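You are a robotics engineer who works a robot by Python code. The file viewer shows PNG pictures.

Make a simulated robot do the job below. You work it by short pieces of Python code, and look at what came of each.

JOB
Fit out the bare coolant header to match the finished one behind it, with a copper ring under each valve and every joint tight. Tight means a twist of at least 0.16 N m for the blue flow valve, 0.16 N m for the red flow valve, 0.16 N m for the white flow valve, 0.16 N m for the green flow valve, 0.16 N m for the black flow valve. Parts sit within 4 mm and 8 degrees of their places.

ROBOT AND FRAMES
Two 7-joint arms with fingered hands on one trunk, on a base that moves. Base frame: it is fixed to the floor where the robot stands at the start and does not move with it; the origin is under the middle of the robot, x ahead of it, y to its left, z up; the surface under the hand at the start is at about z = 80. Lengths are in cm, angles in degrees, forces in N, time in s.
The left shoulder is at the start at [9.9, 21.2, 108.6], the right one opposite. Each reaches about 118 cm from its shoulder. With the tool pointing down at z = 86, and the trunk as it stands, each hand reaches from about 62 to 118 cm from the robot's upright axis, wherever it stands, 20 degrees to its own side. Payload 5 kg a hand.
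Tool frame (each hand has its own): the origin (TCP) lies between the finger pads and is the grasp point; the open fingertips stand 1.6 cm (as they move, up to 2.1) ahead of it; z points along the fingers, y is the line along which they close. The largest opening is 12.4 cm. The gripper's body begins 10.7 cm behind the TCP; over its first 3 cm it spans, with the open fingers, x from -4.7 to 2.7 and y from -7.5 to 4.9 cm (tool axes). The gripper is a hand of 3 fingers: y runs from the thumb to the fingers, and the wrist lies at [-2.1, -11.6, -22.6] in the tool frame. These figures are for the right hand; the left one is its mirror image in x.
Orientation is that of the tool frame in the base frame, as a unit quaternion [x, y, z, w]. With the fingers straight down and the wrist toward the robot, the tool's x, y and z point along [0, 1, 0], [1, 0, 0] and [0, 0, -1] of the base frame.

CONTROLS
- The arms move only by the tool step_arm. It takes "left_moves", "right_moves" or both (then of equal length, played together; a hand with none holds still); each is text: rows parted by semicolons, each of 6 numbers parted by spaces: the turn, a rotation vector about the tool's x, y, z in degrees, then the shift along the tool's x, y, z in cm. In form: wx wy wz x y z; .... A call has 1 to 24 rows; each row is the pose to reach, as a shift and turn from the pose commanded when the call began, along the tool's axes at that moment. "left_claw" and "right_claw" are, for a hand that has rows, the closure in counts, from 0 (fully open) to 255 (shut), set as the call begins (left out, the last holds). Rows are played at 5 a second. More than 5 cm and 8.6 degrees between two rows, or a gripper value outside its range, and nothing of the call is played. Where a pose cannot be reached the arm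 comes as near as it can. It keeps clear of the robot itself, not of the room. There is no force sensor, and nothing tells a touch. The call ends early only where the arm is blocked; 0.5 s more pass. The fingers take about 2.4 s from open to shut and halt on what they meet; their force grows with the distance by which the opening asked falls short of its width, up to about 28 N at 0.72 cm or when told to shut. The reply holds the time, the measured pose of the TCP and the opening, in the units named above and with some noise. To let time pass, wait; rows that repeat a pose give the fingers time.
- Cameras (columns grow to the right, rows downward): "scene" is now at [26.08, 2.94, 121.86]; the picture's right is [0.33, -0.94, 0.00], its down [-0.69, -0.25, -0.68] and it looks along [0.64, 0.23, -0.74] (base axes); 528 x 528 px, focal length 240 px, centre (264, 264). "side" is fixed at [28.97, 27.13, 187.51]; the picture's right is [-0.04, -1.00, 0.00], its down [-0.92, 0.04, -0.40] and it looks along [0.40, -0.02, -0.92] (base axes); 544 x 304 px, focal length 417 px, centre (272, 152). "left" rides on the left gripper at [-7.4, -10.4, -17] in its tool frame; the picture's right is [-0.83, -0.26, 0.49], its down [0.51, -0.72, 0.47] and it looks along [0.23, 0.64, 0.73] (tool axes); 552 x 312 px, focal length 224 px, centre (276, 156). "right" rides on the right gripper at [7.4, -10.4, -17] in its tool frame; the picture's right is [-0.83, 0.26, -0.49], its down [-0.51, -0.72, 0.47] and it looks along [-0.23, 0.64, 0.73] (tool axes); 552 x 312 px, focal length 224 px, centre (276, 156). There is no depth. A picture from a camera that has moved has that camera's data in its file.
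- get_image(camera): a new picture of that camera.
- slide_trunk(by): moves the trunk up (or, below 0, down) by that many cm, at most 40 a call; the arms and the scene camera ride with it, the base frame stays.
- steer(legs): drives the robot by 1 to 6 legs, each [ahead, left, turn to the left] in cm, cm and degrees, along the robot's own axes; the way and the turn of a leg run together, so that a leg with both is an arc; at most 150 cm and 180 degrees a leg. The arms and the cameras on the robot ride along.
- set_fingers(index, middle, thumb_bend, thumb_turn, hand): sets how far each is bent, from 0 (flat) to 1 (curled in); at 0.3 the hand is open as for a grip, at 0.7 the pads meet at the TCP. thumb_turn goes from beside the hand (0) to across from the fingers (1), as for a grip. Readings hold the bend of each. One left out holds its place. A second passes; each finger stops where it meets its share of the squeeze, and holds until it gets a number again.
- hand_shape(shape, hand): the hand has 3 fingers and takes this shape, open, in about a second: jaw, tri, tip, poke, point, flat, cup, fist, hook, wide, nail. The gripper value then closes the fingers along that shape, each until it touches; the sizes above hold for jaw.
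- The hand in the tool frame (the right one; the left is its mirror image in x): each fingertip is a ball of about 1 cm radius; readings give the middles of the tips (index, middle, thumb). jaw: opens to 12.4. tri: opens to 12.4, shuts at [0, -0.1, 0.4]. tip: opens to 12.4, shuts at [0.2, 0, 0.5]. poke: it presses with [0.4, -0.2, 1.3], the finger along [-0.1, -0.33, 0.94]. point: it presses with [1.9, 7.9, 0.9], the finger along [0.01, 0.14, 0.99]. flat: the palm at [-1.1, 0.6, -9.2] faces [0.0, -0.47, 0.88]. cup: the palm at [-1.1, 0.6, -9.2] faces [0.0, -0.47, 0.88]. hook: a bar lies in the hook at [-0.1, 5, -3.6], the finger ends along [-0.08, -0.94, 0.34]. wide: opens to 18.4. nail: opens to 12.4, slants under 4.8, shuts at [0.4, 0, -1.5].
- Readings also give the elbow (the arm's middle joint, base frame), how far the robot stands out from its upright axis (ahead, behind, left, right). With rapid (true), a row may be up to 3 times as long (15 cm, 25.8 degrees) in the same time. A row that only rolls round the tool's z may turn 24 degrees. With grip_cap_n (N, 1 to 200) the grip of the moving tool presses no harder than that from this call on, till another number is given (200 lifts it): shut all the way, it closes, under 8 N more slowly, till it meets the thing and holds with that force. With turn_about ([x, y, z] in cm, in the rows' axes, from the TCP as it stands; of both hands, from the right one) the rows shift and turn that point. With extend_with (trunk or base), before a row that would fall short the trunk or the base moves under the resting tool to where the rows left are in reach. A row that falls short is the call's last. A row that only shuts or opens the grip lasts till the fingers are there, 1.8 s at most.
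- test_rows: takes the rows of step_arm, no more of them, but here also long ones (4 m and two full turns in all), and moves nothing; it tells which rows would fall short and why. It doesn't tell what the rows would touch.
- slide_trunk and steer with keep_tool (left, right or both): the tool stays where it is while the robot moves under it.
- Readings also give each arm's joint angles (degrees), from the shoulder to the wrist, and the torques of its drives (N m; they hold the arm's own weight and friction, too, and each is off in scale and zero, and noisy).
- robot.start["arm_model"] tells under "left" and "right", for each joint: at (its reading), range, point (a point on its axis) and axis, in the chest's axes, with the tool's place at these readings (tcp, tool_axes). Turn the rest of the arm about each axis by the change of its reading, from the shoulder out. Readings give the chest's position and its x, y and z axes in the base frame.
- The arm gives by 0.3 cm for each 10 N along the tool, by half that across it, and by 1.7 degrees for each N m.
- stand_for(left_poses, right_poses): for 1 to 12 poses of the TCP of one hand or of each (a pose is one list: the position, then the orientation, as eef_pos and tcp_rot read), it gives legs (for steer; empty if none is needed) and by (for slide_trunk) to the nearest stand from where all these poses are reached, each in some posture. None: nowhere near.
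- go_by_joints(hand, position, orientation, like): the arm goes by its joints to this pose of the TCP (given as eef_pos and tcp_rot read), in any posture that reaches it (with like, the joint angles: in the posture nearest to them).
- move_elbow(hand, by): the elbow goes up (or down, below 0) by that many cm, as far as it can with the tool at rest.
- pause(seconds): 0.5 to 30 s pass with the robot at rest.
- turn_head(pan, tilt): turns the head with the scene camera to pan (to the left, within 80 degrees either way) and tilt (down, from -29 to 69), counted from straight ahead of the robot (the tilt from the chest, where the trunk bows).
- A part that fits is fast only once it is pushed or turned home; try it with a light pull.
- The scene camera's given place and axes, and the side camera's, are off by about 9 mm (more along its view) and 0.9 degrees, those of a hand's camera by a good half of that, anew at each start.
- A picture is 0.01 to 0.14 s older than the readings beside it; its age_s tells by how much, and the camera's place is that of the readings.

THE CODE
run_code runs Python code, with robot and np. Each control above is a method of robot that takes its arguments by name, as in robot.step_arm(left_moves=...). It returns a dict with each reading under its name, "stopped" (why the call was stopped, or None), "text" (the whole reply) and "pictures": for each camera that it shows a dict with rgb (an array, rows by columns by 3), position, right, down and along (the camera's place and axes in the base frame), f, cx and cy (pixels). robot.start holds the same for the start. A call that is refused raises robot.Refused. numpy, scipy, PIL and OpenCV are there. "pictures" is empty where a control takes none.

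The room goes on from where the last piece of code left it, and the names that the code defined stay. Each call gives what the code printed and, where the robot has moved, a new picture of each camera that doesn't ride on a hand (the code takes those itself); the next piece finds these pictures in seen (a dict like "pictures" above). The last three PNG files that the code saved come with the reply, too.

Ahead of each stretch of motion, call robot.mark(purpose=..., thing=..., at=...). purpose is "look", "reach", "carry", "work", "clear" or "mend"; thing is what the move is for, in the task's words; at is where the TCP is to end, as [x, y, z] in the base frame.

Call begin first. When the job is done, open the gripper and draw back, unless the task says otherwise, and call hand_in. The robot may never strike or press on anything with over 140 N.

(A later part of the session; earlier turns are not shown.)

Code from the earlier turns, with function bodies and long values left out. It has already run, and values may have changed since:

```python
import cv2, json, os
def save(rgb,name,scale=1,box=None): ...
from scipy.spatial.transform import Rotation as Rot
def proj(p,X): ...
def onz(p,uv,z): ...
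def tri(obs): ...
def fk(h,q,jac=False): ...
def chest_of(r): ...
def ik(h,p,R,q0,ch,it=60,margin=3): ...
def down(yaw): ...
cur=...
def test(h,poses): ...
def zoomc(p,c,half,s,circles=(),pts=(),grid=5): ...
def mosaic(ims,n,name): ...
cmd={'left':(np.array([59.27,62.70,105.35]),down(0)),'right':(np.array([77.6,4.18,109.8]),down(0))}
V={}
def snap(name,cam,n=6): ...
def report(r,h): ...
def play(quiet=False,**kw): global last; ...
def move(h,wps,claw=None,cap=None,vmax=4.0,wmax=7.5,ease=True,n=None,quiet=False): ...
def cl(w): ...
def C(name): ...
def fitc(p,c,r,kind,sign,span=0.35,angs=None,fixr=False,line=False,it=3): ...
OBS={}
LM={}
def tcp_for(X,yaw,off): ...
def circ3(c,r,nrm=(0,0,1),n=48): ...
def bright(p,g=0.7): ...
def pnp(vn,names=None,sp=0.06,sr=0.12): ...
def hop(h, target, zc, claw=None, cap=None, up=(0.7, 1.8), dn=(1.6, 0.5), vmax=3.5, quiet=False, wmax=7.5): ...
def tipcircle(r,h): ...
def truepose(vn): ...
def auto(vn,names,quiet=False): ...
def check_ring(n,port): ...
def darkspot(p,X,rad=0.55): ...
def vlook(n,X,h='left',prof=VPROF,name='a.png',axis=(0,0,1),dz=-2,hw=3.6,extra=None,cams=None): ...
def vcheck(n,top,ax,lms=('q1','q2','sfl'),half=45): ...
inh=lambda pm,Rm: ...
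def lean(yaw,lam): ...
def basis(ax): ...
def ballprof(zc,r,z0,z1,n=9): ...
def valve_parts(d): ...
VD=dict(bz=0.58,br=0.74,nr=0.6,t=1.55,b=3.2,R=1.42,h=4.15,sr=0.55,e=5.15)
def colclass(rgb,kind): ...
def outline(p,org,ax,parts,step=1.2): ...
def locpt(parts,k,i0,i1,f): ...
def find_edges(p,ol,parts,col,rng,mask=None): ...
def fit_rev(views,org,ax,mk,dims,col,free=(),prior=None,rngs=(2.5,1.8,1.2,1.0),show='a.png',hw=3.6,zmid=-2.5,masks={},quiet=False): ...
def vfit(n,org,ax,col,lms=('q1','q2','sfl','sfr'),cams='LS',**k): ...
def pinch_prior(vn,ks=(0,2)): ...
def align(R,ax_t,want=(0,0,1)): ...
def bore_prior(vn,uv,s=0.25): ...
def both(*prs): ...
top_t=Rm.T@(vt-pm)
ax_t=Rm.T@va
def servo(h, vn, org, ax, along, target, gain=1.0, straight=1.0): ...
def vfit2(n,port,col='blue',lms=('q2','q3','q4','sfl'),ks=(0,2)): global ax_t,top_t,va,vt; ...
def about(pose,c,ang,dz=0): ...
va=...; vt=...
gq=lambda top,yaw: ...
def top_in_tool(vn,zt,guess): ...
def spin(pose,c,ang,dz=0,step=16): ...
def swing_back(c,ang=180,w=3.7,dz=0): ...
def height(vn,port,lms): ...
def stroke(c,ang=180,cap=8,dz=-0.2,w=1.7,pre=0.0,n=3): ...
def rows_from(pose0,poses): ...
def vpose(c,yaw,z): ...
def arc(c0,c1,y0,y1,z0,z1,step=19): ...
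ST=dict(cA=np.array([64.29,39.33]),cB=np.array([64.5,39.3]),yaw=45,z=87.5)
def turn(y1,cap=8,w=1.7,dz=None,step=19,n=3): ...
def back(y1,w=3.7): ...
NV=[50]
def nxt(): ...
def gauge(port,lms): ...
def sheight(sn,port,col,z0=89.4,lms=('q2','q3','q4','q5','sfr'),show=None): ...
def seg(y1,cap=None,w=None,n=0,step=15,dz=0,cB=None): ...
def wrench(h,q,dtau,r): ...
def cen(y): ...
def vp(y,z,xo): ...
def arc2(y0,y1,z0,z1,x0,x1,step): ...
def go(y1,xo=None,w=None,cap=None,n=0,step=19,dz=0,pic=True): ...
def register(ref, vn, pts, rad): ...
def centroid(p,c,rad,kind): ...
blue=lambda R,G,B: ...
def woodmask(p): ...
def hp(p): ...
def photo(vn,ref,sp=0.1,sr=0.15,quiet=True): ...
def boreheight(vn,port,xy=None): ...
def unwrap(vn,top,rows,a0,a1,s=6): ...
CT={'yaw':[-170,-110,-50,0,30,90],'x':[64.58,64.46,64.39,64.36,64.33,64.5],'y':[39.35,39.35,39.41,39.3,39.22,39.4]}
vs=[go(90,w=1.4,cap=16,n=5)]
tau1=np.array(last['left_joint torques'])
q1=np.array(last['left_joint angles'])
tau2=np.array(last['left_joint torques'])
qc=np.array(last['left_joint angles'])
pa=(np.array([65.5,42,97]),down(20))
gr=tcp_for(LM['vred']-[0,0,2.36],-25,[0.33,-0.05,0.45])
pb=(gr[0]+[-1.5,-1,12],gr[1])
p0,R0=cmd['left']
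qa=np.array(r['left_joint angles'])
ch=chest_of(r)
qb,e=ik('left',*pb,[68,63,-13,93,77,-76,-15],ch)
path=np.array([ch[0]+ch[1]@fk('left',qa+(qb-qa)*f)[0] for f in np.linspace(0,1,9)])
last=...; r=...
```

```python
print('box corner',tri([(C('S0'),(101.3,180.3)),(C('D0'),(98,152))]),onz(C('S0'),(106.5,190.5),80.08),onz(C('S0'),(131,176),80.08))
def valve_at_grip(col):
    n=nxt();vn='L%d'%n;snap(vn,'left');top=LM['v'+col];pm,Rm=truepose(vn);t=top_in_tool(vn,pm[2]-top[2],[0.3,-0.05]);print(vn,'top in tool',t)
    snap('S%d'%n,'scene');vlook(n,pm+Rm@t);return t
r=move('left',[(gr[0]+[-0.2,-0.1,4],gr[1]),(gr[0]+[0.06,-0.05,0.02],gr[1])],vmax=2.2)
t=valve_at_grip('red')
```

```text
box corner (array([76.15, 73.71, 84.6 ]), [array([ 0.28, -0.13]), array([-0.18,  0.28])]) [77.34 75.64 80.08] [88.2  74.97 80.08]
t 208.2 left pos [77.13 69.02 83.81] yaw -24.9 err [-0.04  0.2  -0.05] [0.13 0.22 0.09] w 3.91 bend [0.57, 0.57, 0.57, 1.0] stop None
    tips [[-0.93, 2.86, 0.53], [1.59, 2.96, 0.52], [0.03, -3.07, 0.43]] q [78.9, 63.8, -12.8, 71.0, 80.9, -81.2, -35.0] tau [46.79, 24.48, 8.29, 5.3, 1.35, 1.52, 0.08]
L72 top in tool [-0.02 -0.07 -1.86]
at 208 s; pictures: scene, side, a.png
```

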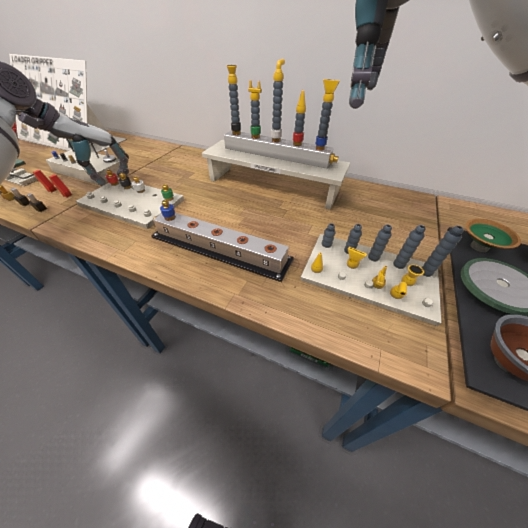

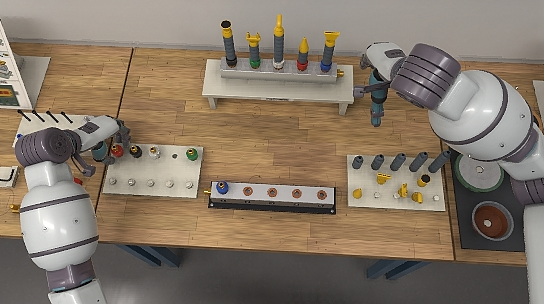

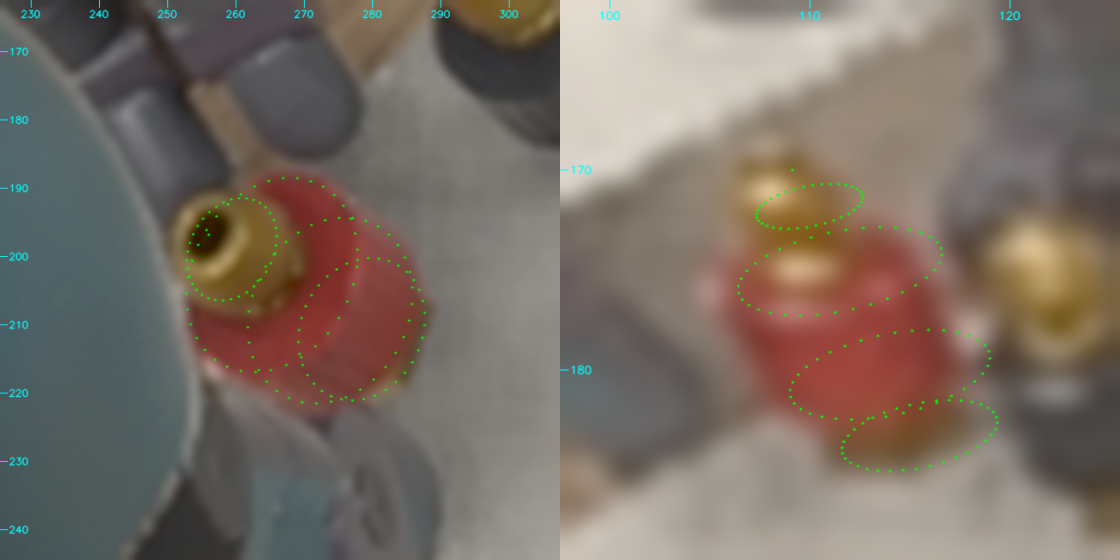

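```python
def grip_valve(t,want=(0.3,-0.05),n=7):
    d=cmd['left'][1]@np.r_[t[0]-want[0],t[1]-want[1],0];g_=(cmd['left'][0]+d,cmd['left'][1])
    r=play(left=[g_]*n,left_claw=cl(1.2),grip_cap_n=6,quiet=True);tc=tipcircle(r,'left');print('grip',r['left_fingertips'],tc);return 2.15<tc[1]<2.42
def inhand(col,guess=None,cams='L',show='a.png',lms=(),ref=None):
    global vt,va,top_t,ax_t
    n=nxt();vn='L%d'%n;snap(vn,'left',8)
    if lms: auto(vn,lms,True);pnp(vn,sp=0.08)
    if ref: photo(vn,ref,quiet=False)
    vs=[vn]
    if 'S' in cams: sn='S%d'%n;snap(sn,'scene',8);auto(sn,[l for l in lms if l[0]=='q']+['sfr','sfl'],True);pnp(sn,sp=0.1);vs.append(sn)
    pm,Rm=truepose(vn);t=top_in_tool(vn,top_t[2],top_t);print(vn,'bore in tool',t,'tips',last['left_fingertips']);tc=tipcircle(last,'left')[0]
    pr=lambda o,a:np.r_[((Rm.T@(o-a*2.35-pm))[:2]-tc)/0.1,((Rm.T@(o-pm))[2]-top_t[2])/0.08]
    vt,va,_=fit_rev(vs,pm+Rm@t,Rm@ax_t,valve_parts,VD,col,prior=both(pr,bore_prior(vn,proj(C(vn),pm+Rm@t),0.3)),show=show)
    top_t=Rm.T@(vt-pm);ax_t=Rm.T@va;print('   top in tool',top_t,'axis',np.round(ax_t,3).tolist(),'tip',Rm.T@(vt-va*5.2-pm),'true-cmd',pm-cmd['left'][0]);return vn
if grip_valve(t):
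    top_t=np.array([0.3,-0.05,-1.85]);ax_t=np.array([0,0,-1.]);inhand('red',show=None)
    p0,R=cmd['left'];r=play(left=[(p0+[0,0,z],R) for z in (0.4,1.0,1.8,2.4)],quiet=True)
    inhand('red')
```

```text
grip [[-0.9, 2.02, 0.49], [1.51, 2.1, 0.58], [0.02, -2.31, 0.38]] (array([0.37, 0.03]), np.float64(2.364048099249177))
L73 bore in tool [ 0.35  0.09 -1.85] tips [[-0.9, 2.02, 0.49], [1.51, 2.1, 0.58], [0.02, -2.31, 0.38]]
fit org [77.33 68.93 85.56] axis [0.064, 0.003, 0.998] tilt 3.7 n [56] sd [0.06 0.02 0.06] [0.86 0.43] rms 0.57 {}
   top in tool [ 0.37  0.14 -1.86] axis [0.03, 0.053, -0.998] tip [ 0.21 -0.14  3.33] true-cmd [ 0.04  0.12 -0.16]
L74 bore in tool [ 0.39  0.11 -1.86] tips [[-0.73, 1.96, 0.53], [1.54, 2.04, 0.42], [0.01, -2.13, 0.31]]
fit org [77.29 68.82 88.  ] axis [0.077, 0.008, 0.997] tilt 4.4 n [58] sd [0.06 0.02 0.06] [0.84 0.41] rms 0.66 {}
   top in tool [ 0.41  0.15 -1.85] axis [0.04, 0.061, -0.997] tip [ 0.2  -0.17  3.33] true-cmd [-0.04 -0.03 -0.11]
at 211 s; pictures: scene, side, a.png
```

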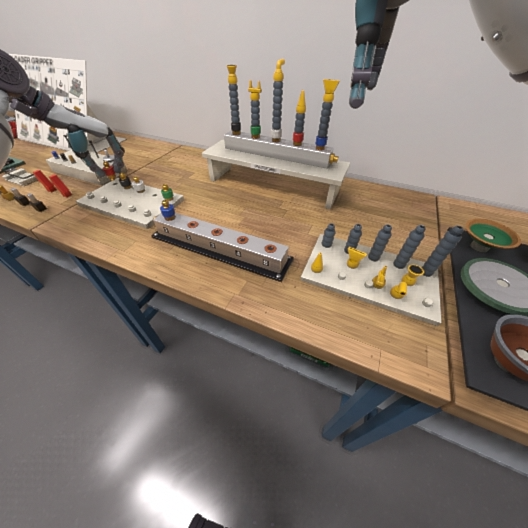

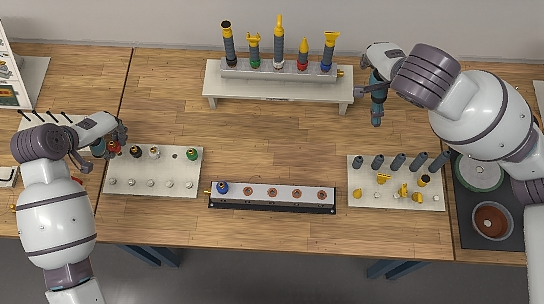

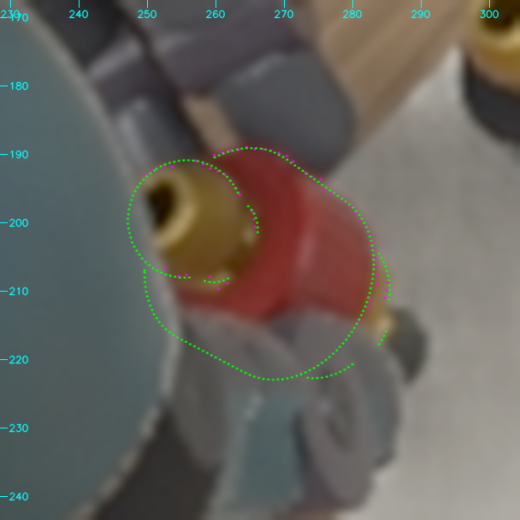

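```python
for vn,col,top in [('L72','red',LM['vred']),('L27','blue',LM['vblue']),('L67','blue',np.r_[LM['p1'][:2],89.05]),('L63','blue',np.r_[LM['p1'][:2],89.05])]:
    p=C(vn);X=onz(p,darkspot(p,top,0.6),top[2])
    o,a,dd=fit_rev([vn],X,[0,0,1],valve_parts,VD,col,free=('bz','br','t','b','R'),prior=both(lambda o,a:np.r_[a[:2]/0.002,(o[2]-top[2])/0.01],bore_prior(vn,proj(p,X),0.1)),rngs=(2.5,2,1.5,1.2,1.0),show='a.png' if vn=='L72' else None)
    fit_rev([vn],X,[0,0,1],valve_parts,VD,col,prior=lambda o,a:(o[2]-top[2])/0.03,show=None)
```

```text
fit org [77.37 69.   85.75] axis [0.0, -0.0, 1.0] tilt 0.0 n [90] sd [0.01 0.01 0.01] [0.11 0.1 ] rms 0.63 {'bz': np.float64(0.64), 'br': np.float64(0.84), 't': np.float64(1.54), 'b': np.float64(3.46), 'R': np.float64(1.46)}
fit org [77.1  68.94 85.77] axis [-0.044, -0.01, 0.999] tilt 2.6 n [90] sd [0.03 0.02 0.03] [0.66 0.41] rms 0.83 {}
fit org [75.81 53.6  85.74] axis [-0.0, 0.0, 1.0] tilt 0.0 n [64] sd [0.01 0.01 0.01] [0.11 0.11] rms 0.72 {'bz': np.float64(0.87), 'br': np.float64(0.75), 't': np.float64(1.51), 'b': np.float64(3.36), 'R': np.float64(1.51)}
fit org [75.59 53.38 85.75] axis [-0.047, -0.048, 0.998] tilt 3.9 n [67] sd [0.04 0.02 0.03] [0.71 0.55] rms 0.72 {}
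fit org [64.29 39.59 89.05] axis [-0.001, -0.0, 1.0] tilt 0.0 n [92] sd [0.01 0.01 0.01] [0.11 0.11] rms 0.72 {'bz': np.float64(0.81), 'br': np.float64(0.77), 't': np.float64(1.59), 'b': np.float64(3.46), 'R': np.float64(1.46)}
fit org [64.45 39.42 89.06] axis [0.027, -0.025, 0.999] tilt 2.1 n [86] sd [0.02 0.03 0.03] [0.41 0.65] rms 0.72 {}
fit org [64.35 39.53 89.05] axis [-0.001, 0.0, 1.0] tilt 0.0 n [75] sd [0.01 0.01 0.01] [0.11 0.11] rms 0.73 {'bz': np.float64(0.79), 'br': np.float64(0.73), 't': np.float64(1.5), 'b': np.float64(3.43), 'R': np.float64(1.49)}
fit org [64.32 39.24 89.06] axis [-0.011, -0.054, 0.998] tilt 3.2 n [74] sd [0.02 0.04 0.03] [0.64 0.62] rms 0.78 {}
at 211 s; pictures: a.png
```

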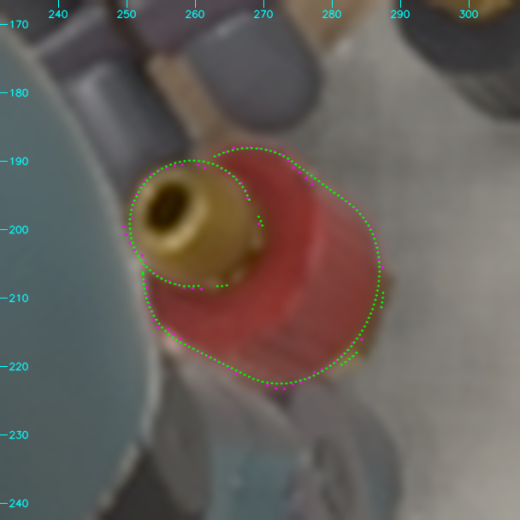

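```python
def carry_valve(col,port,xy,bias,yaw=-45,up=(1.4,)):
    g_=tcp_for(LM[port],yaw,np.r_[xy,0]);tg=np.r_[g_[0][:2],88.85]
    robot.mark(purpose='carry',thing=col+' flow valve',at=list(np.r_[g_[0][:2],87.8]))
    r=hop('left',(tg-bias,g_[1]),93.8,up=up,dn=(3.2,1.6,0.4),vmax=3.6);print(tipcircle(r,'left'))
def at_port(col,port,lms,zt=-1.75):
    global vt,va
    n=nxt();vn='L%d'%n;sn='S%d'%n;snap(vn,'left',8);snap(sn,'scene',10);auto(vn,lms+['sfr'],True);pnp(vn,sp=0.08);auto(sn,lms+['sfr','sfl'],True);pnp(sn,sp=0.1)
    pm,Rm=truepose(vn);t=top_in_tool(vn,zt-0.13,[0.35,0.0]);tc=tipcircle(last,'left')[0];print(vn,'bore in tool',t,'circle',tc,[k[1] for k in OBS if k[0]==vn],[k[1] for k in OBS if k[0]==sn])
    pr=lambda o,a:np.r_[((Rm.T@(o-a*2.2-pm))[:2]-tc)/0.08,((Rm.T@(o-pm))[2]-zt)/0.08,a[:2]/0.025]
    vt,va,_=fit_rev([vn,sn],pm+Rm@np.r_[t[:2],zt],[0,0,1],valve_parts,VD,col,prior=pr)
    print('   top in tool',Rm.T@(vt-pm),'tip-port',vt-va*5.2-LM[port],'ring-port',LM['q'+port[1]]-LM[port],'upright guess',pm+Rm@np.r_[(t[:2]+tc)/2,zt+5.2]-LM[port],'true-cmd',pm-cmd['left'][0]);return vn
carry_valve('red','p2',[0.37,0.06],np.array([-0.05,0.08,0.0]))
vn=at_port('red','p2',['q3','q4','q5'])
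```

```text
t 214.8 left pos [63.54 32.85 89.01] yaw -45.0 err [0.03 0.05 0.16] [-0.19  0.17  0.03] w 2.22 bend [0.64, 0.63, 0.63, 1.0] stop None
    tips [[-0.87, 1.85, 0.52], [1.54, 2.04, 0.42], [-0.08, -2.22, 0.35]] q [69.3, 64.5, -11.7, 121.3, 85.6, -83.1, -5.1] tau [36.88, 18.32, 9.25, 1.93, 0.79, 2.04, 0.08]
(array([0.49, 0.  ]), np.float64(2.293453775793457))
L75 bore in tool [ 0.28 -0.14 -1.88] circle [0.49 0.  ] ['q3', 'q4', 'q5', 'sfr'] ['q3', 'q4', 'q5', 'sfr', 'sfl']
fit org [63.83 33.08 90.51] axis [0.013, -0.024, 1.0] tilt 1.6 n [59, 47] sd [0.04 0.02 0.03] [0.74 0.49] rms 0.64 {}
   top in tool [ 0.35  0.09 -1.59] tip-port [0.   0.11 0.79] ring-port [ 0.01 -0.04  0.24] upright guess [-0.04  0.1   0.95] true-cmd [0.01 0.09 0.07]
at 215 s; pictures: scene, side, a.png
```

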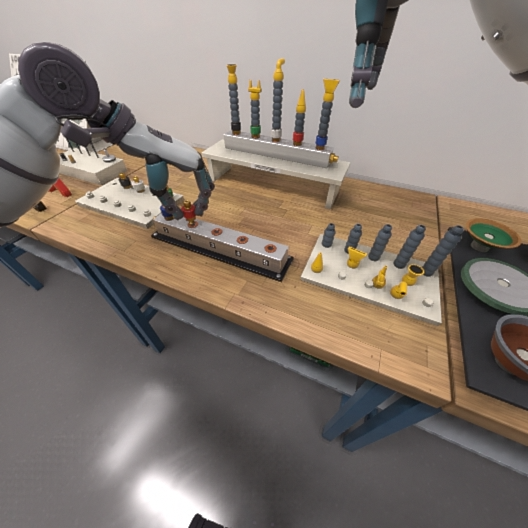

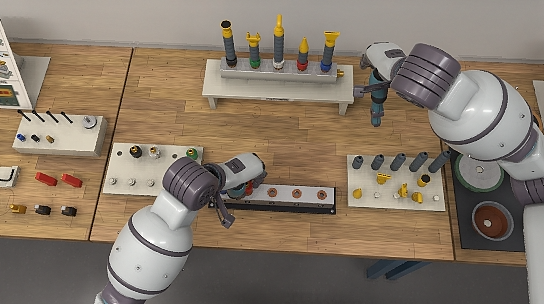

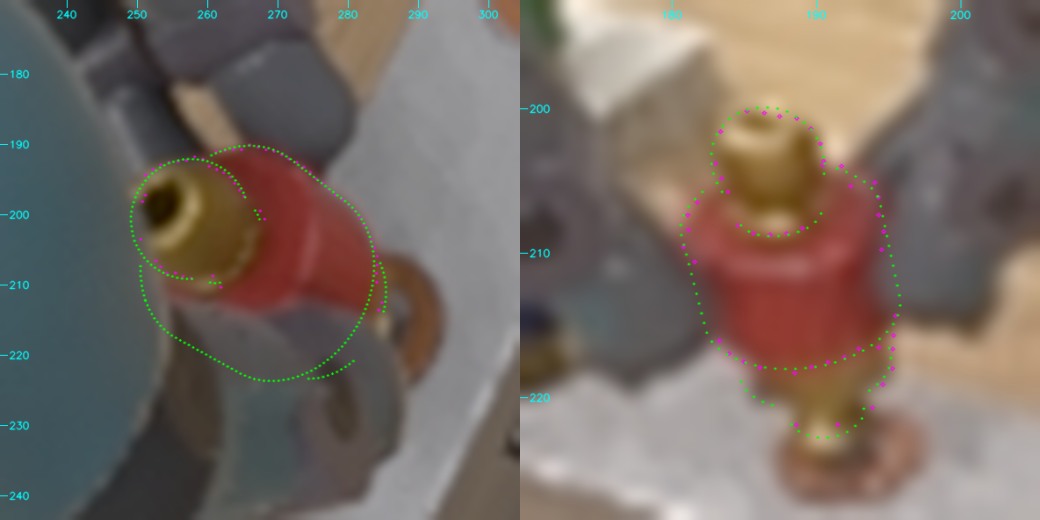

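```python
def ringcheck(n,port,name='a.png'):
    ims=[]
    for v,half,s in [('L%d'%n,16,17),('S%d'%n,10,27)]:
        p=C(v);q=LM['q'+port[1]];tip=vt-va*5.2
        f=fitc(p,q,1.2 if v[0]=='L' else 1.23,'copper',-1,angs=np.arange(0,360,7.5) if False else (np.degrees(np.arctan2(*(p['position']-q)[1::-1]))+np.arange(-100,101,7.5)),fixr=True)
        if f: print(v,'ring seen at',f['c']-q,f['res'],f['n'])
        ims.append(cv2.resize(zoomc(bright(p),proj(p,q+[0,0,0.5]),half,s,[],np.r_[proj(p,circ3(q,1.2,n=36)),proj(p,circ3(tip+va*0.1,0.56,n=24))],grid=10),(540,540)))
    mosaic(ims,2,name)
ringcheck(NV[0],'p2')
```

```text
L75 ring seen at [-0.04  0.04  0.  ] 0.0004114267049702969 16
S75 ring seen at [-0.12 -0.14  0.  ] 0.029958043323595307 27
at 215 s; pictures: a.png
```

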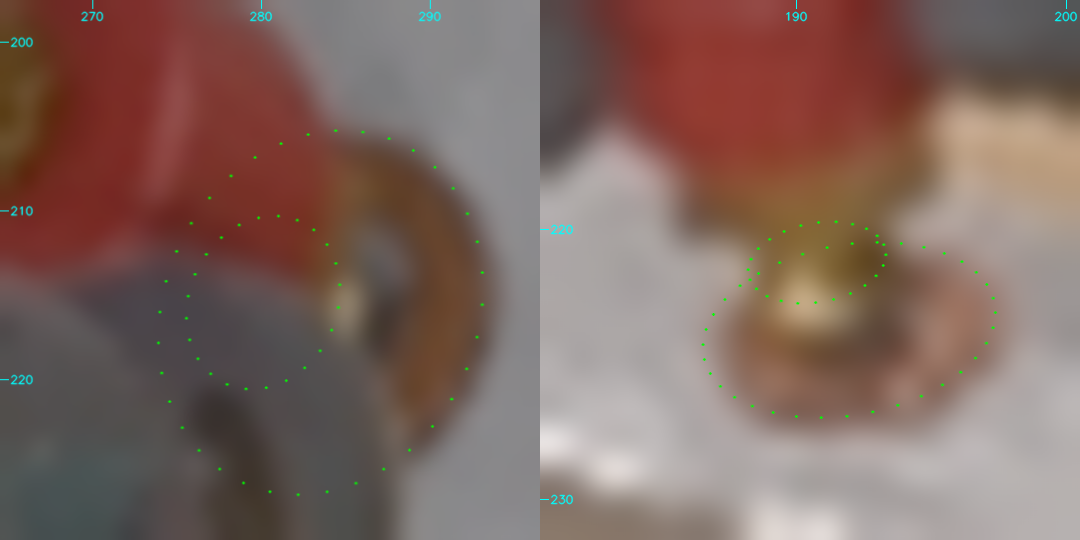

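```python
def insert_valve(port,extra=(0,0),depth=-0.25):
    tip=vt-va*5.2;tg=(LM[port][:2]+LM['q'+port[1]][:2])/2+extra;p0,R=cmd['left'];d=np.r_[tg-tip[:2],0];h=tip[2]-LM[port][2]
    zs=np.linspace(0,-(h-depth),5)[1:];r=play(left=[(p0+d+[0,0,zs[0]*0.4],R)]+[(p0+d+[0,0,z],R) for z in zs]);return r
r=insert_valve('p2',extra=(0.01,-0.03))
vn=at_port('red','p2',['q3','q4','q5'],zt=-1.65)
```

```text
t 216.1 left pos [63.5  32.59 87.98] yaw -45.0 err [-0.02 -0.05  0.17] [-0.26  0.02  0.03] w 2.21 bend [0.65, 0.64, 0.63, 1.0] stop None
    tips [[-0.94, 1.75, 0.49], [1.5, 2.02, 0.47], [-0.13, -2.27, 0.35]] q [68.1, 64.4, -11.8, 121.6, 84.8, -82.2, -5.3] tau [36.04, 18.21, 7.5, 2.46, 1.0, 1.78, 0.01]
L76 bore in tool [ 0.37 -0.18 -1.78] circle [ 0.49 -0.05] ['q3', 'q4', 'q5', 'sfr'] ['q3', 'q4', 'q5', 'sfr', 'sfl']
fit org [63.65 32.98 89.58] axis [-0.043, -0.028, 0.999] tilt 2.9 n [47, 44] sd [0.04 0.02 0.03] [0.78 0.54] rms 0.61 {}
   top in tool [ 0.3  -0.07 -1.54] tip-port [ 0.12  0.02 -0.14] ring-port [ 0.01 -0.04  0.24] upright guess [-0.05 -0.01 -0.04] true-cmd [-0.03  0.07  0.22]
at 216 s; pictures: scene, side, a.png
```

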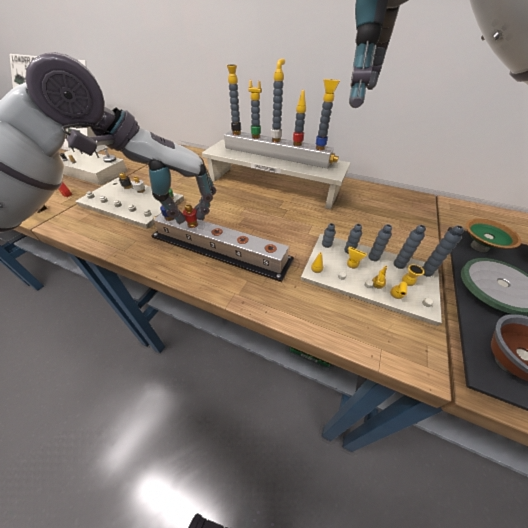

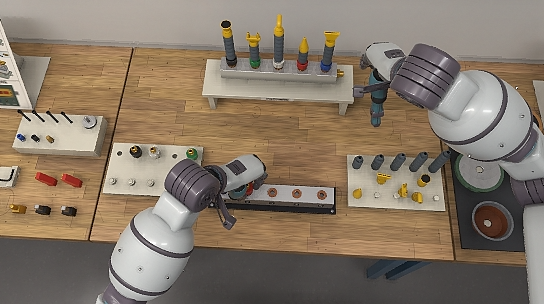

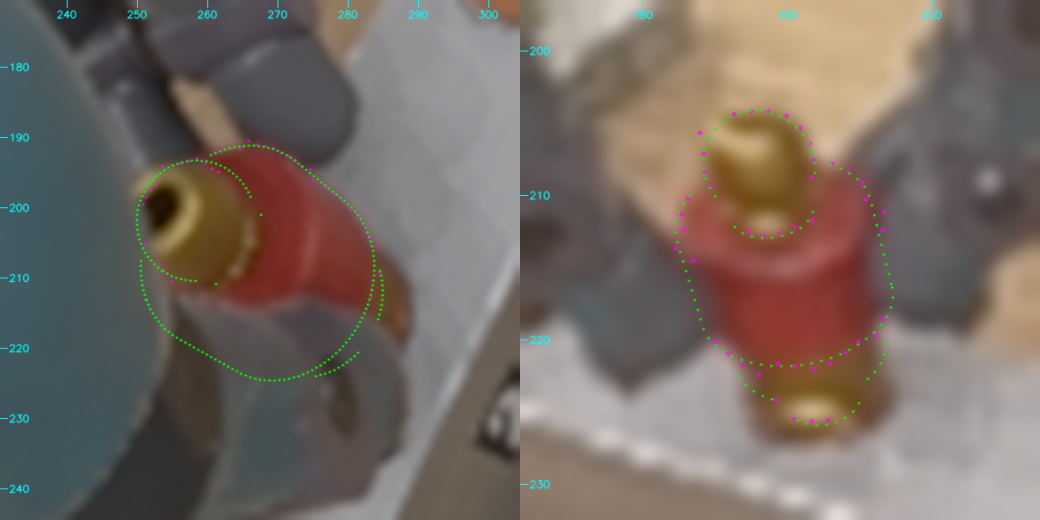

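```python
cur['left']=cmd['left'];c2=LM['p2']
print(test('left',[about(cmd['left'],c2,a) for a in (-50,-100,-125,-135,-145,-155,-165,-100,-30,40,80)]))
q=np.array(last['left_joint angles']);ch=chest_of(last)
for a_ in range(0,-161,-10):
    q,e=ik('left',*about(cmd['left'],c2,a_),q,ch)
    if a_<-110: print(a_-45,np.round(q),e)
```

```text
every row is in reach
left fingertips at the last pose, as now bent (base frame): [[66.2, 33.1, 87.3], [65.0, 35.2, 87.4], [62.3, 31.4, 87.4]]
-165 [ 133.   58.  -93.   97.  125. -112. -119.] 0
-175 [ 141.   56. -103.   98.  125. -112. -129.] 0
-185 [ 147.   53. -112.   99.  124. -112. -140.] 0
-195 [ 151.   51. -117.  100.  121. -112. -149.] 0
-205 [ 154.   50. -121.  102.  118. -112. -158.] 0
at 216 s; pictures: scene, side
```

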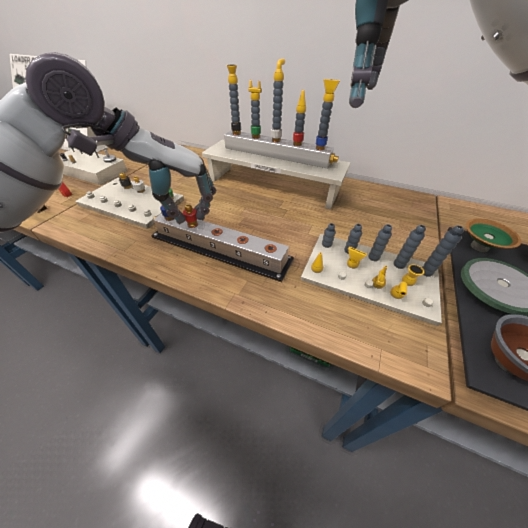

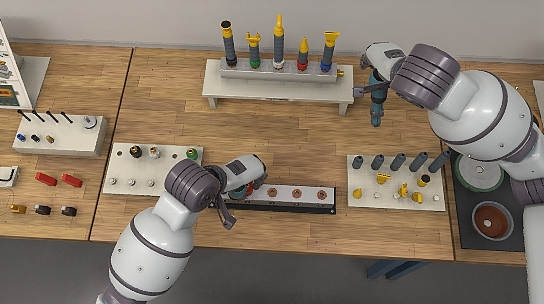

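```python
def set_centre(port,off=(0,0)):
    global CT
    CT={'yaw':[-200,40],'x':[LM[port][0]+off[0]]*2,'y':[LM[port][1]+off[1]]*2}
def learn(vn,zt):
    c_=V[vn]['cmd']['left'];t=top_in_tool(vn,zt,[0.2,-0.05]);return (c_[0]+c_[1]@t)[:2]
set_centre('p2',(0.03,-0.07));ST.update(yaw=-45,xo=0.36,z=cmd['left'][0][2]);print(cmd['left'][0],vp(-45,ST['z'],0.36)[0])
robot.mark(purpose='work',thing='red flow valve',at=list(vp(-160,ST['z']-0.15,0.36)[0]))
v1=go(-160,step=12,dz=-0.15);print(last['left_joint angles'])
v2=go(-160,w=3.7,cap=20,n=2)
print(learn(v2,last['left_eef_pos'][2]-89.7))
mosaic([zoomc(bright(C(v)),(270,205),30,9,grid=10) for v in (v1,v2)],2,'a.png')
```

```text
[63.52 32.64 87.81] [63.57 32.74 87.81]
L77 t 218.7 yaw -160 err [0.06 0.07 0.04] top [ 0.28 -0.15] tips [[-0.9, 1.84, 0.48], [1.55, 2.03, 0.52], [-0.01, -2.32, 0.3]] tau [2.49, -0.09, -0.15]
[120.3, 57.7, -76.0, 96.6, 122.0, -115.3, -111.0]
L78 t 220.1 yaw -160 err [ 0.01 -0.01  0.02] top [ 0.23 -0.2 ] tips [[-0.88, 2.78, 0.5], [1.58, 2.87, 0.44], [-0.03, -3.0, 0.35]] tau [1.58, -0.71, -0.03]
[63.87 33.18]
at 220 s; pictures: scene, side, a.png
```

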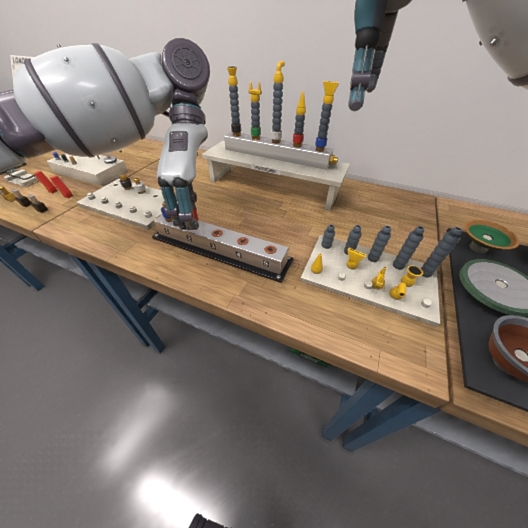

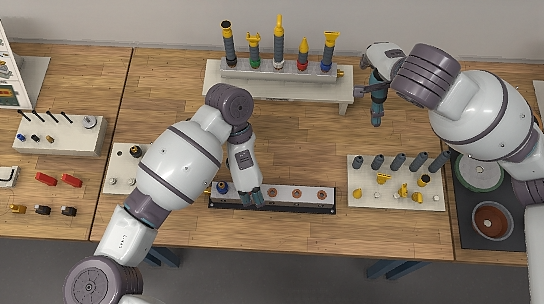

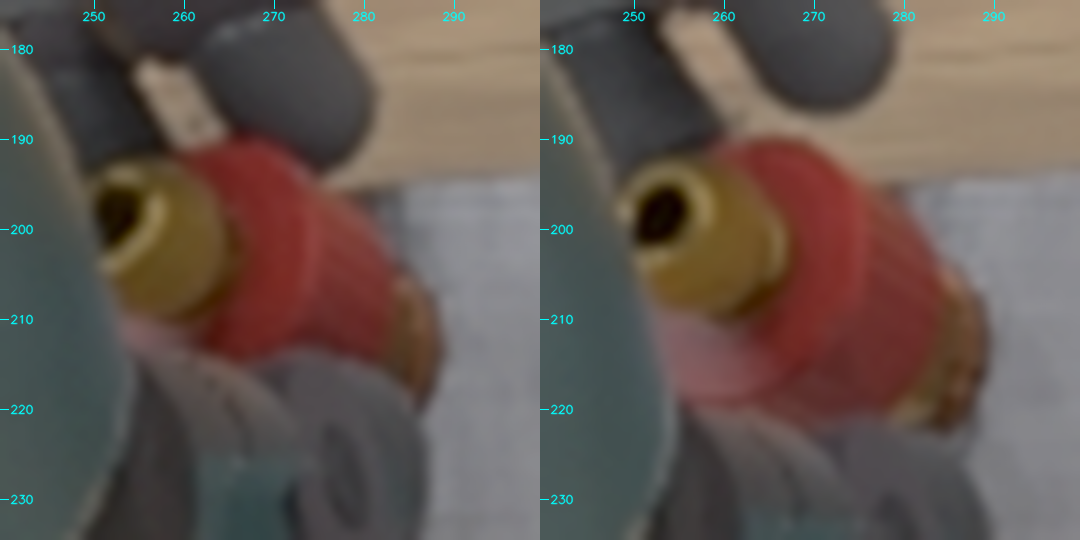

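```python
def set_c(y,c,gain=0.7):
    ys=np.array(CT['yaw'],float);k=np.argmin(np.abs(ys-y));CT['x'][k]+=gain*(c[0]-CT['x'][k]);CT['y'][k]+=gain*(c[1]-CT['y'][k])
RUN={}
def run_down(port,nmax,y0=35,y1=-185,lms=(),gauge=True):
    R_=RUN.setdefault(port,dict(turned=0,ref=None,h=[]))
    for k in range(nmax):
        vn=go(y0,xo=0.08,w=3.7 if ST.get('closed') else None,cap=20,n=2 if ST.get('closed') else 0,step=22);ST['closed']=False
        if last['stopped'] or 'short' in last['text']: return 'trouble'
        if R_['ref'] is None: R_['ref']=vn;auto(vn,lms,True);pnp(vn,sp=0.08)
        else: photo(vn,R_['ref'])
        hb=boreheight(vn,port);R_['h'].append((R_['turned'],hb[0]));top=89.72-R_['turned']/360*0.125
        c=learn(vn,truepose(vn)[0][2]-max(top,89.1));set_c(y0,c);print('   turned',R_['turned'],'height',hb,'centre',c-LM[port][:2])
        vn=go(y1,w=1.7,cap=9,n=3,dz=(y1-y0)/360*0.125);ST['closed']=True;R_['turned']+=y0-y1
        if last['stopped'] or 'short' in last['text']: return 'trouble'
        if last['left_fingertips'][2][0]<-0.45: return 'snug'
        set_c(y1,learn(vn,last['left_eef_pos'][2]-max(top-0.08,89.1)),0.5)
    return 'running'
CT={'yaw':[-185,-45,35],'x':[63.85,63.79,63.79],'y':[33.15,33.03,33.03]};RUN['p2']=dict(turned=115,ref=None,h=[]);ST['closed']=False
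print(run_down('p2',2,lms=['q3','q4']),last['left_joint angles'],last['left_elbow'],CT)
```

```text
L79 t 222.8 yaw 35 err [ 0.    0.05 -0.  ] top [-0.09 -0.1 ] tips [[-0.88, 2.78, 0.5], [1.58, 2.87, 0.44], [-0.03, -3.0, 0.35]] tau [-1.56, 0.16, -0.11]
   turned 115 height (np.float64(89.532), np.float64(0.01)) centre [ 0.06 -0.31]
L80 t 226.8 yaw -185 err [0.05 0.03 0.1 ] top [ 0.23 -0.14] tips [[-0.95, 1.94, 0.56], [1.54, 1.87, 0.52], [0.16, -2.29, 0.34]] tau [2.05, -1.9, -0.01]
L81 t 230.1 yaw 35 err [ 0.16 -0.09 -0.1 ] top [ 0.25 -0.14] tips [[-0.8, 2.79, 0.55], [1.57, 2.77, 0.39], [-0.08, -2.94, 0.43]] tau [-1.61, 0.14, -0.11]
   turned 335 height (np.float64(89.484), np.float64(0.37)) centre [-0.15 -0.23]
L82 t 233.8 yaw -185 err [ 0.07  0.15 -0.04] top [ 0.16 -0.05] tips [[-0.96, 2.05, 0.55], [1.64, 1.86, 0.37], [-0.12, -2.12, 0.28]] tau [1.9, -1.69, 0.07]
running [142.6, 53.6, -106.9, 98.5, 122.2, -113.0, -138.2] [40.74, 57.66, 113.68] {'yaw': [-185, -45, 35], 'x': [np.float64(63.838602608842244), 63.79, np.float64(63.67013226790951)], 'y': [np.float64(33.00437174521176), 33.03, np.float64(32.865815204081755)]}
at 234 s; pictures: scene, side
```

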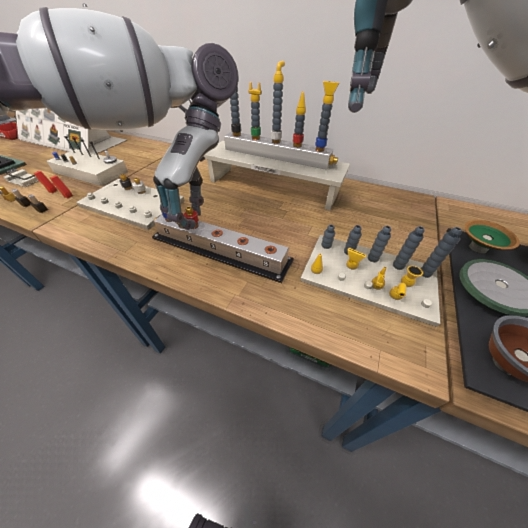

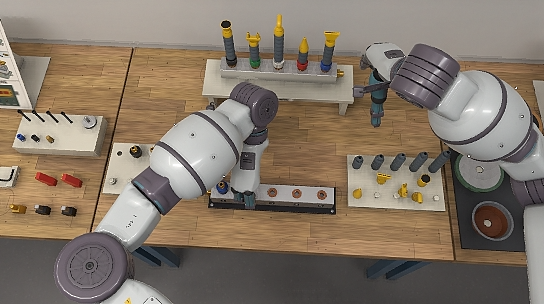

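```python
print(run_down('p2',5),RUN['p2'])
mosaic([zoomc(bright(C('L%d'%k)),(270,205),30,9,grid=10) for k in (NV[0]-1,NV[0])],2,'a.png')
```

```text
L83 t 238.1 yaw 35 err [-0.03 -0.03 -0.1 ] top [0.09 0.06] tips [[-0.75, 2.77, 0.46], [1.5, 2.83, 0.5], [0.02, -2.91, 0.27]] tau [-1.4, 0.1, -0.09]
   turned 555 height (np.float64(89.416), np.float64(0.04)) centre [-0.02 -0.2 ]
L84 t 242.5 yaw -185 err [-0.03  0.   -0.05] top [ 0.14 -0.19] tips [[-0.91, 1.89, 0.48], [1.49, 1.85, 0.49], [-0.21, -2.33, 0.39]] tau [3.17, -1.13, -0.27]
L85 t 246.9 yaw 35 err [ 0.   -0.04 -0.01] top [0.13 0.02] tips [[-0.79, 2.78, 0.54], [1.67, 2.77, 0.55], [-0.02, -3.01, 0.24]] tau [-1.52, 0.18, 0.06]
   turned 775 height (np.float64(89.338), np.float64(0.09)) centre [-0.05 -0.23]
L86 t 251.3 yaw -185 err [ 0.    0.05 -0.  ] top [-0.02 -0.08] tips [[-0.89, 2.16, 0.51], [1.65, 1.8, 0.41], [-0.16, -2.22, 0.27]] tau [1.74, -0.71, -0.23]
L87 t 255.5 yaw 35 err [0.07 0.04 0.12] top [ 0.12 -0.07] tips [[-0.94, 2.86, 0.51], [1.65, 2.8, 0.42], [0.03, -2.89, 0.48]] tau [-1.22, 0.15, 0.02]
   turned 995 height (np.float64(89.262), np.float64(0.13)) centre [-0.09 -0.21]
L88 t 259.9 yaw -185 err [ 0.23  0.18 -0.2 ] top [0.21 0.02] tips [[-0.95, 2.1, 0.51], [1.52, 1.97, 0.37], [-0.08, -2.06, 0.34]] tau [1.6, -0.04, -0.1]
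L89 t 264.1 yaw 35 err [ 0.01  0.08 -0.2 ] top [0.04 0.03] tips [[-0.94, 2.74, 0.43], [1.48, 2.82, 0.53], [-0.02, -2.9, 0.48]] tau [-1.44, 0.17, 0.11]
   turned 1215 height (np.float64(89.16), np.float64(0.13)) centre [-0.03 -0.32]
L90 t 268.5 yaw -185 err [ 0.05  0.11 -0.15] top [ 0.04 -0.  ] tips [[-0.93, 2.19, 0.46], [1.69, 1.89, 0.4], [-0.01, -2.23, 0.33]] tau [1.95, -1.03, -0.23]
L91 t 273.1 yaw 35 err [0.06 0.02 0.05] top [ 0.12 -0.04] tips [[-0.84, 2.84, 0.48], [1.59, 2.86, 0.47], [0.01, -2.94, 0.28]] tau [-1.49, -0.08, -0.12]
   turned 1435 height (np.float64(89.1), np.float64(0.13)) centre [-0.05 -0.23]
L92 t 277.8 yaw -185 err [ 0.22 -0.22  0.14] top [-0.18  0.07] tips [[-0.91, 2.24, 0.62], [1.67, 1.78, 0.44], [0.19, -2.06, 0.3]] tau [-0.34, -1.39, -0.06]
running {'turned': 1655, 'ref': 'L79', 'h': [(115, np.float64(89.532)), (335, np.float64(89.484)), (555, np.float64(89.416)), (775, np.float64(89.338)), (995, np.float64(89.262)), (1215, np.float64(89.16)), (1435, np.float64(89.1))]}
at 278 s; pictures: scene, side, a.png
```

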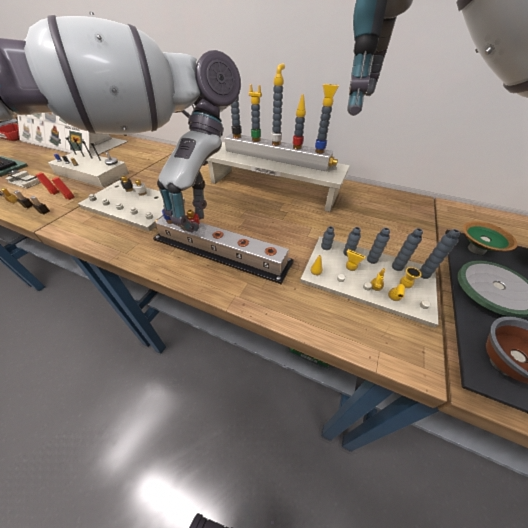

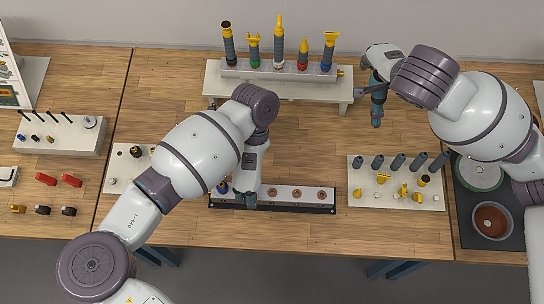

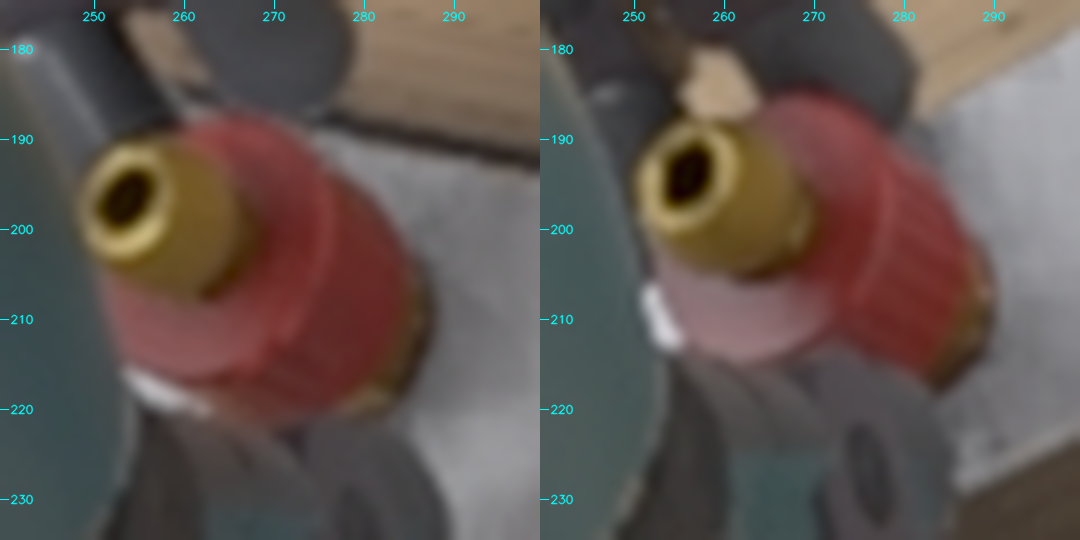

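```python
robot.mark(purpose='work',thing='red flow valve',at=list(np.r_[LM['p2'][:2],87.1]))
print(run_down('p2',1))
save(V['L%d'%NV[0]]['rgb'] if isinstance(NV,list) else V['L%d'%NV]['rgb'],'a.png',2)
```

```text
L93 t 281.4 yaw 35 err [-0.06 -0.05 -0.07] top [ 0.1  -0.06] tips [[-0.91, 2.9, 0.52], [1.56, 2.8, 0.5], [0.09, -2.92, 0.29]] tau [-1.87, 0.34, 0.06]
   turned 1655 height (np.float64(89.062), np.float64(0.08)) centre [-0.05 -0.18]
L94 t 285.8 yaw -185 err [0.04 0.04 0.01] top [0.27 0.02] tips [[-0.91, 1.98, 0.39], [1.51, 1.98, 0.35], [0.03, -2.13, 0.43]] tau [3.02, -1.39, -0.15]
running
at 286 s; pictures: scene, side, a.png
```

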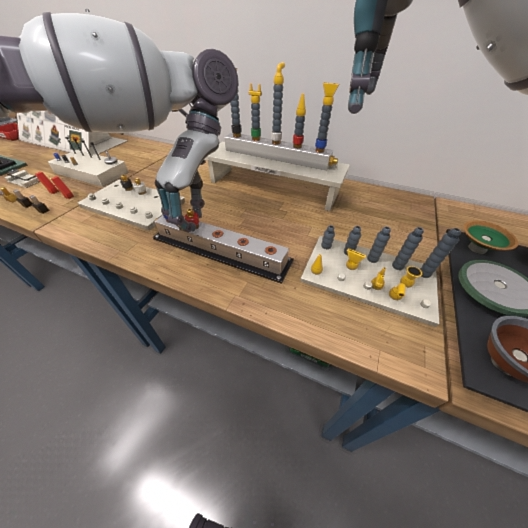

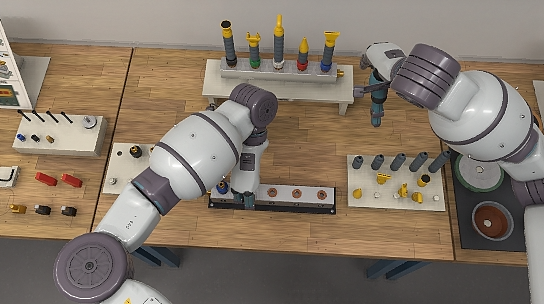

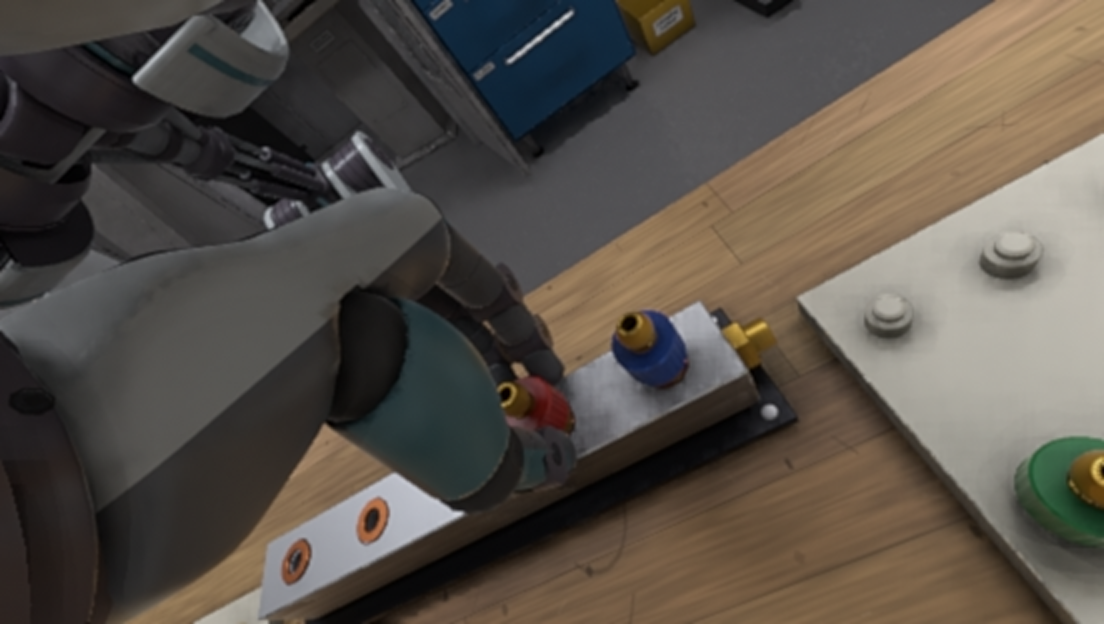

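```python
print(run_down('p2',1))
print(RUN['p2'])
```

```text
L95 t 289.3 yaw 35 err [0.05 0.04 0.07] top [0.07 0.01] tips [[-0.84, 2.82, 0.56], [1.54, 2.87, 0.49], [0.08, -2.95, 0.29]] tau [-1.51, 0.06, -0.12]
   turned 1875 height (np.float64(89.086), np.float64(0.02)) centre [ 0.01 -0.17]
L96 t 293.5 yaw -185 err [ 0.13 -0.08 -0.04] top [0.02 0.07] tips [[-0.89, 2.07, 0.52], [1.51, 1.78, 0.37], [0.2, -2.32, 0.32]] tau [1.15, -1.8, 0.03]
running
{'turned': 2095, 'ref': 'L79', 'h': [(115, np.float64(89.532)), (335, np.float64(89.484)), (555, np.float64(89.416)), (775, np.float64(89.338)), (995, np.float64(89.262)), (1215, np.float64(89.16)), (1435, np.float64(89.1)), (1655, np.float64(89.062)), (1875, np.float64(89.086))]}
at 294 s; pictures: scene, side
```

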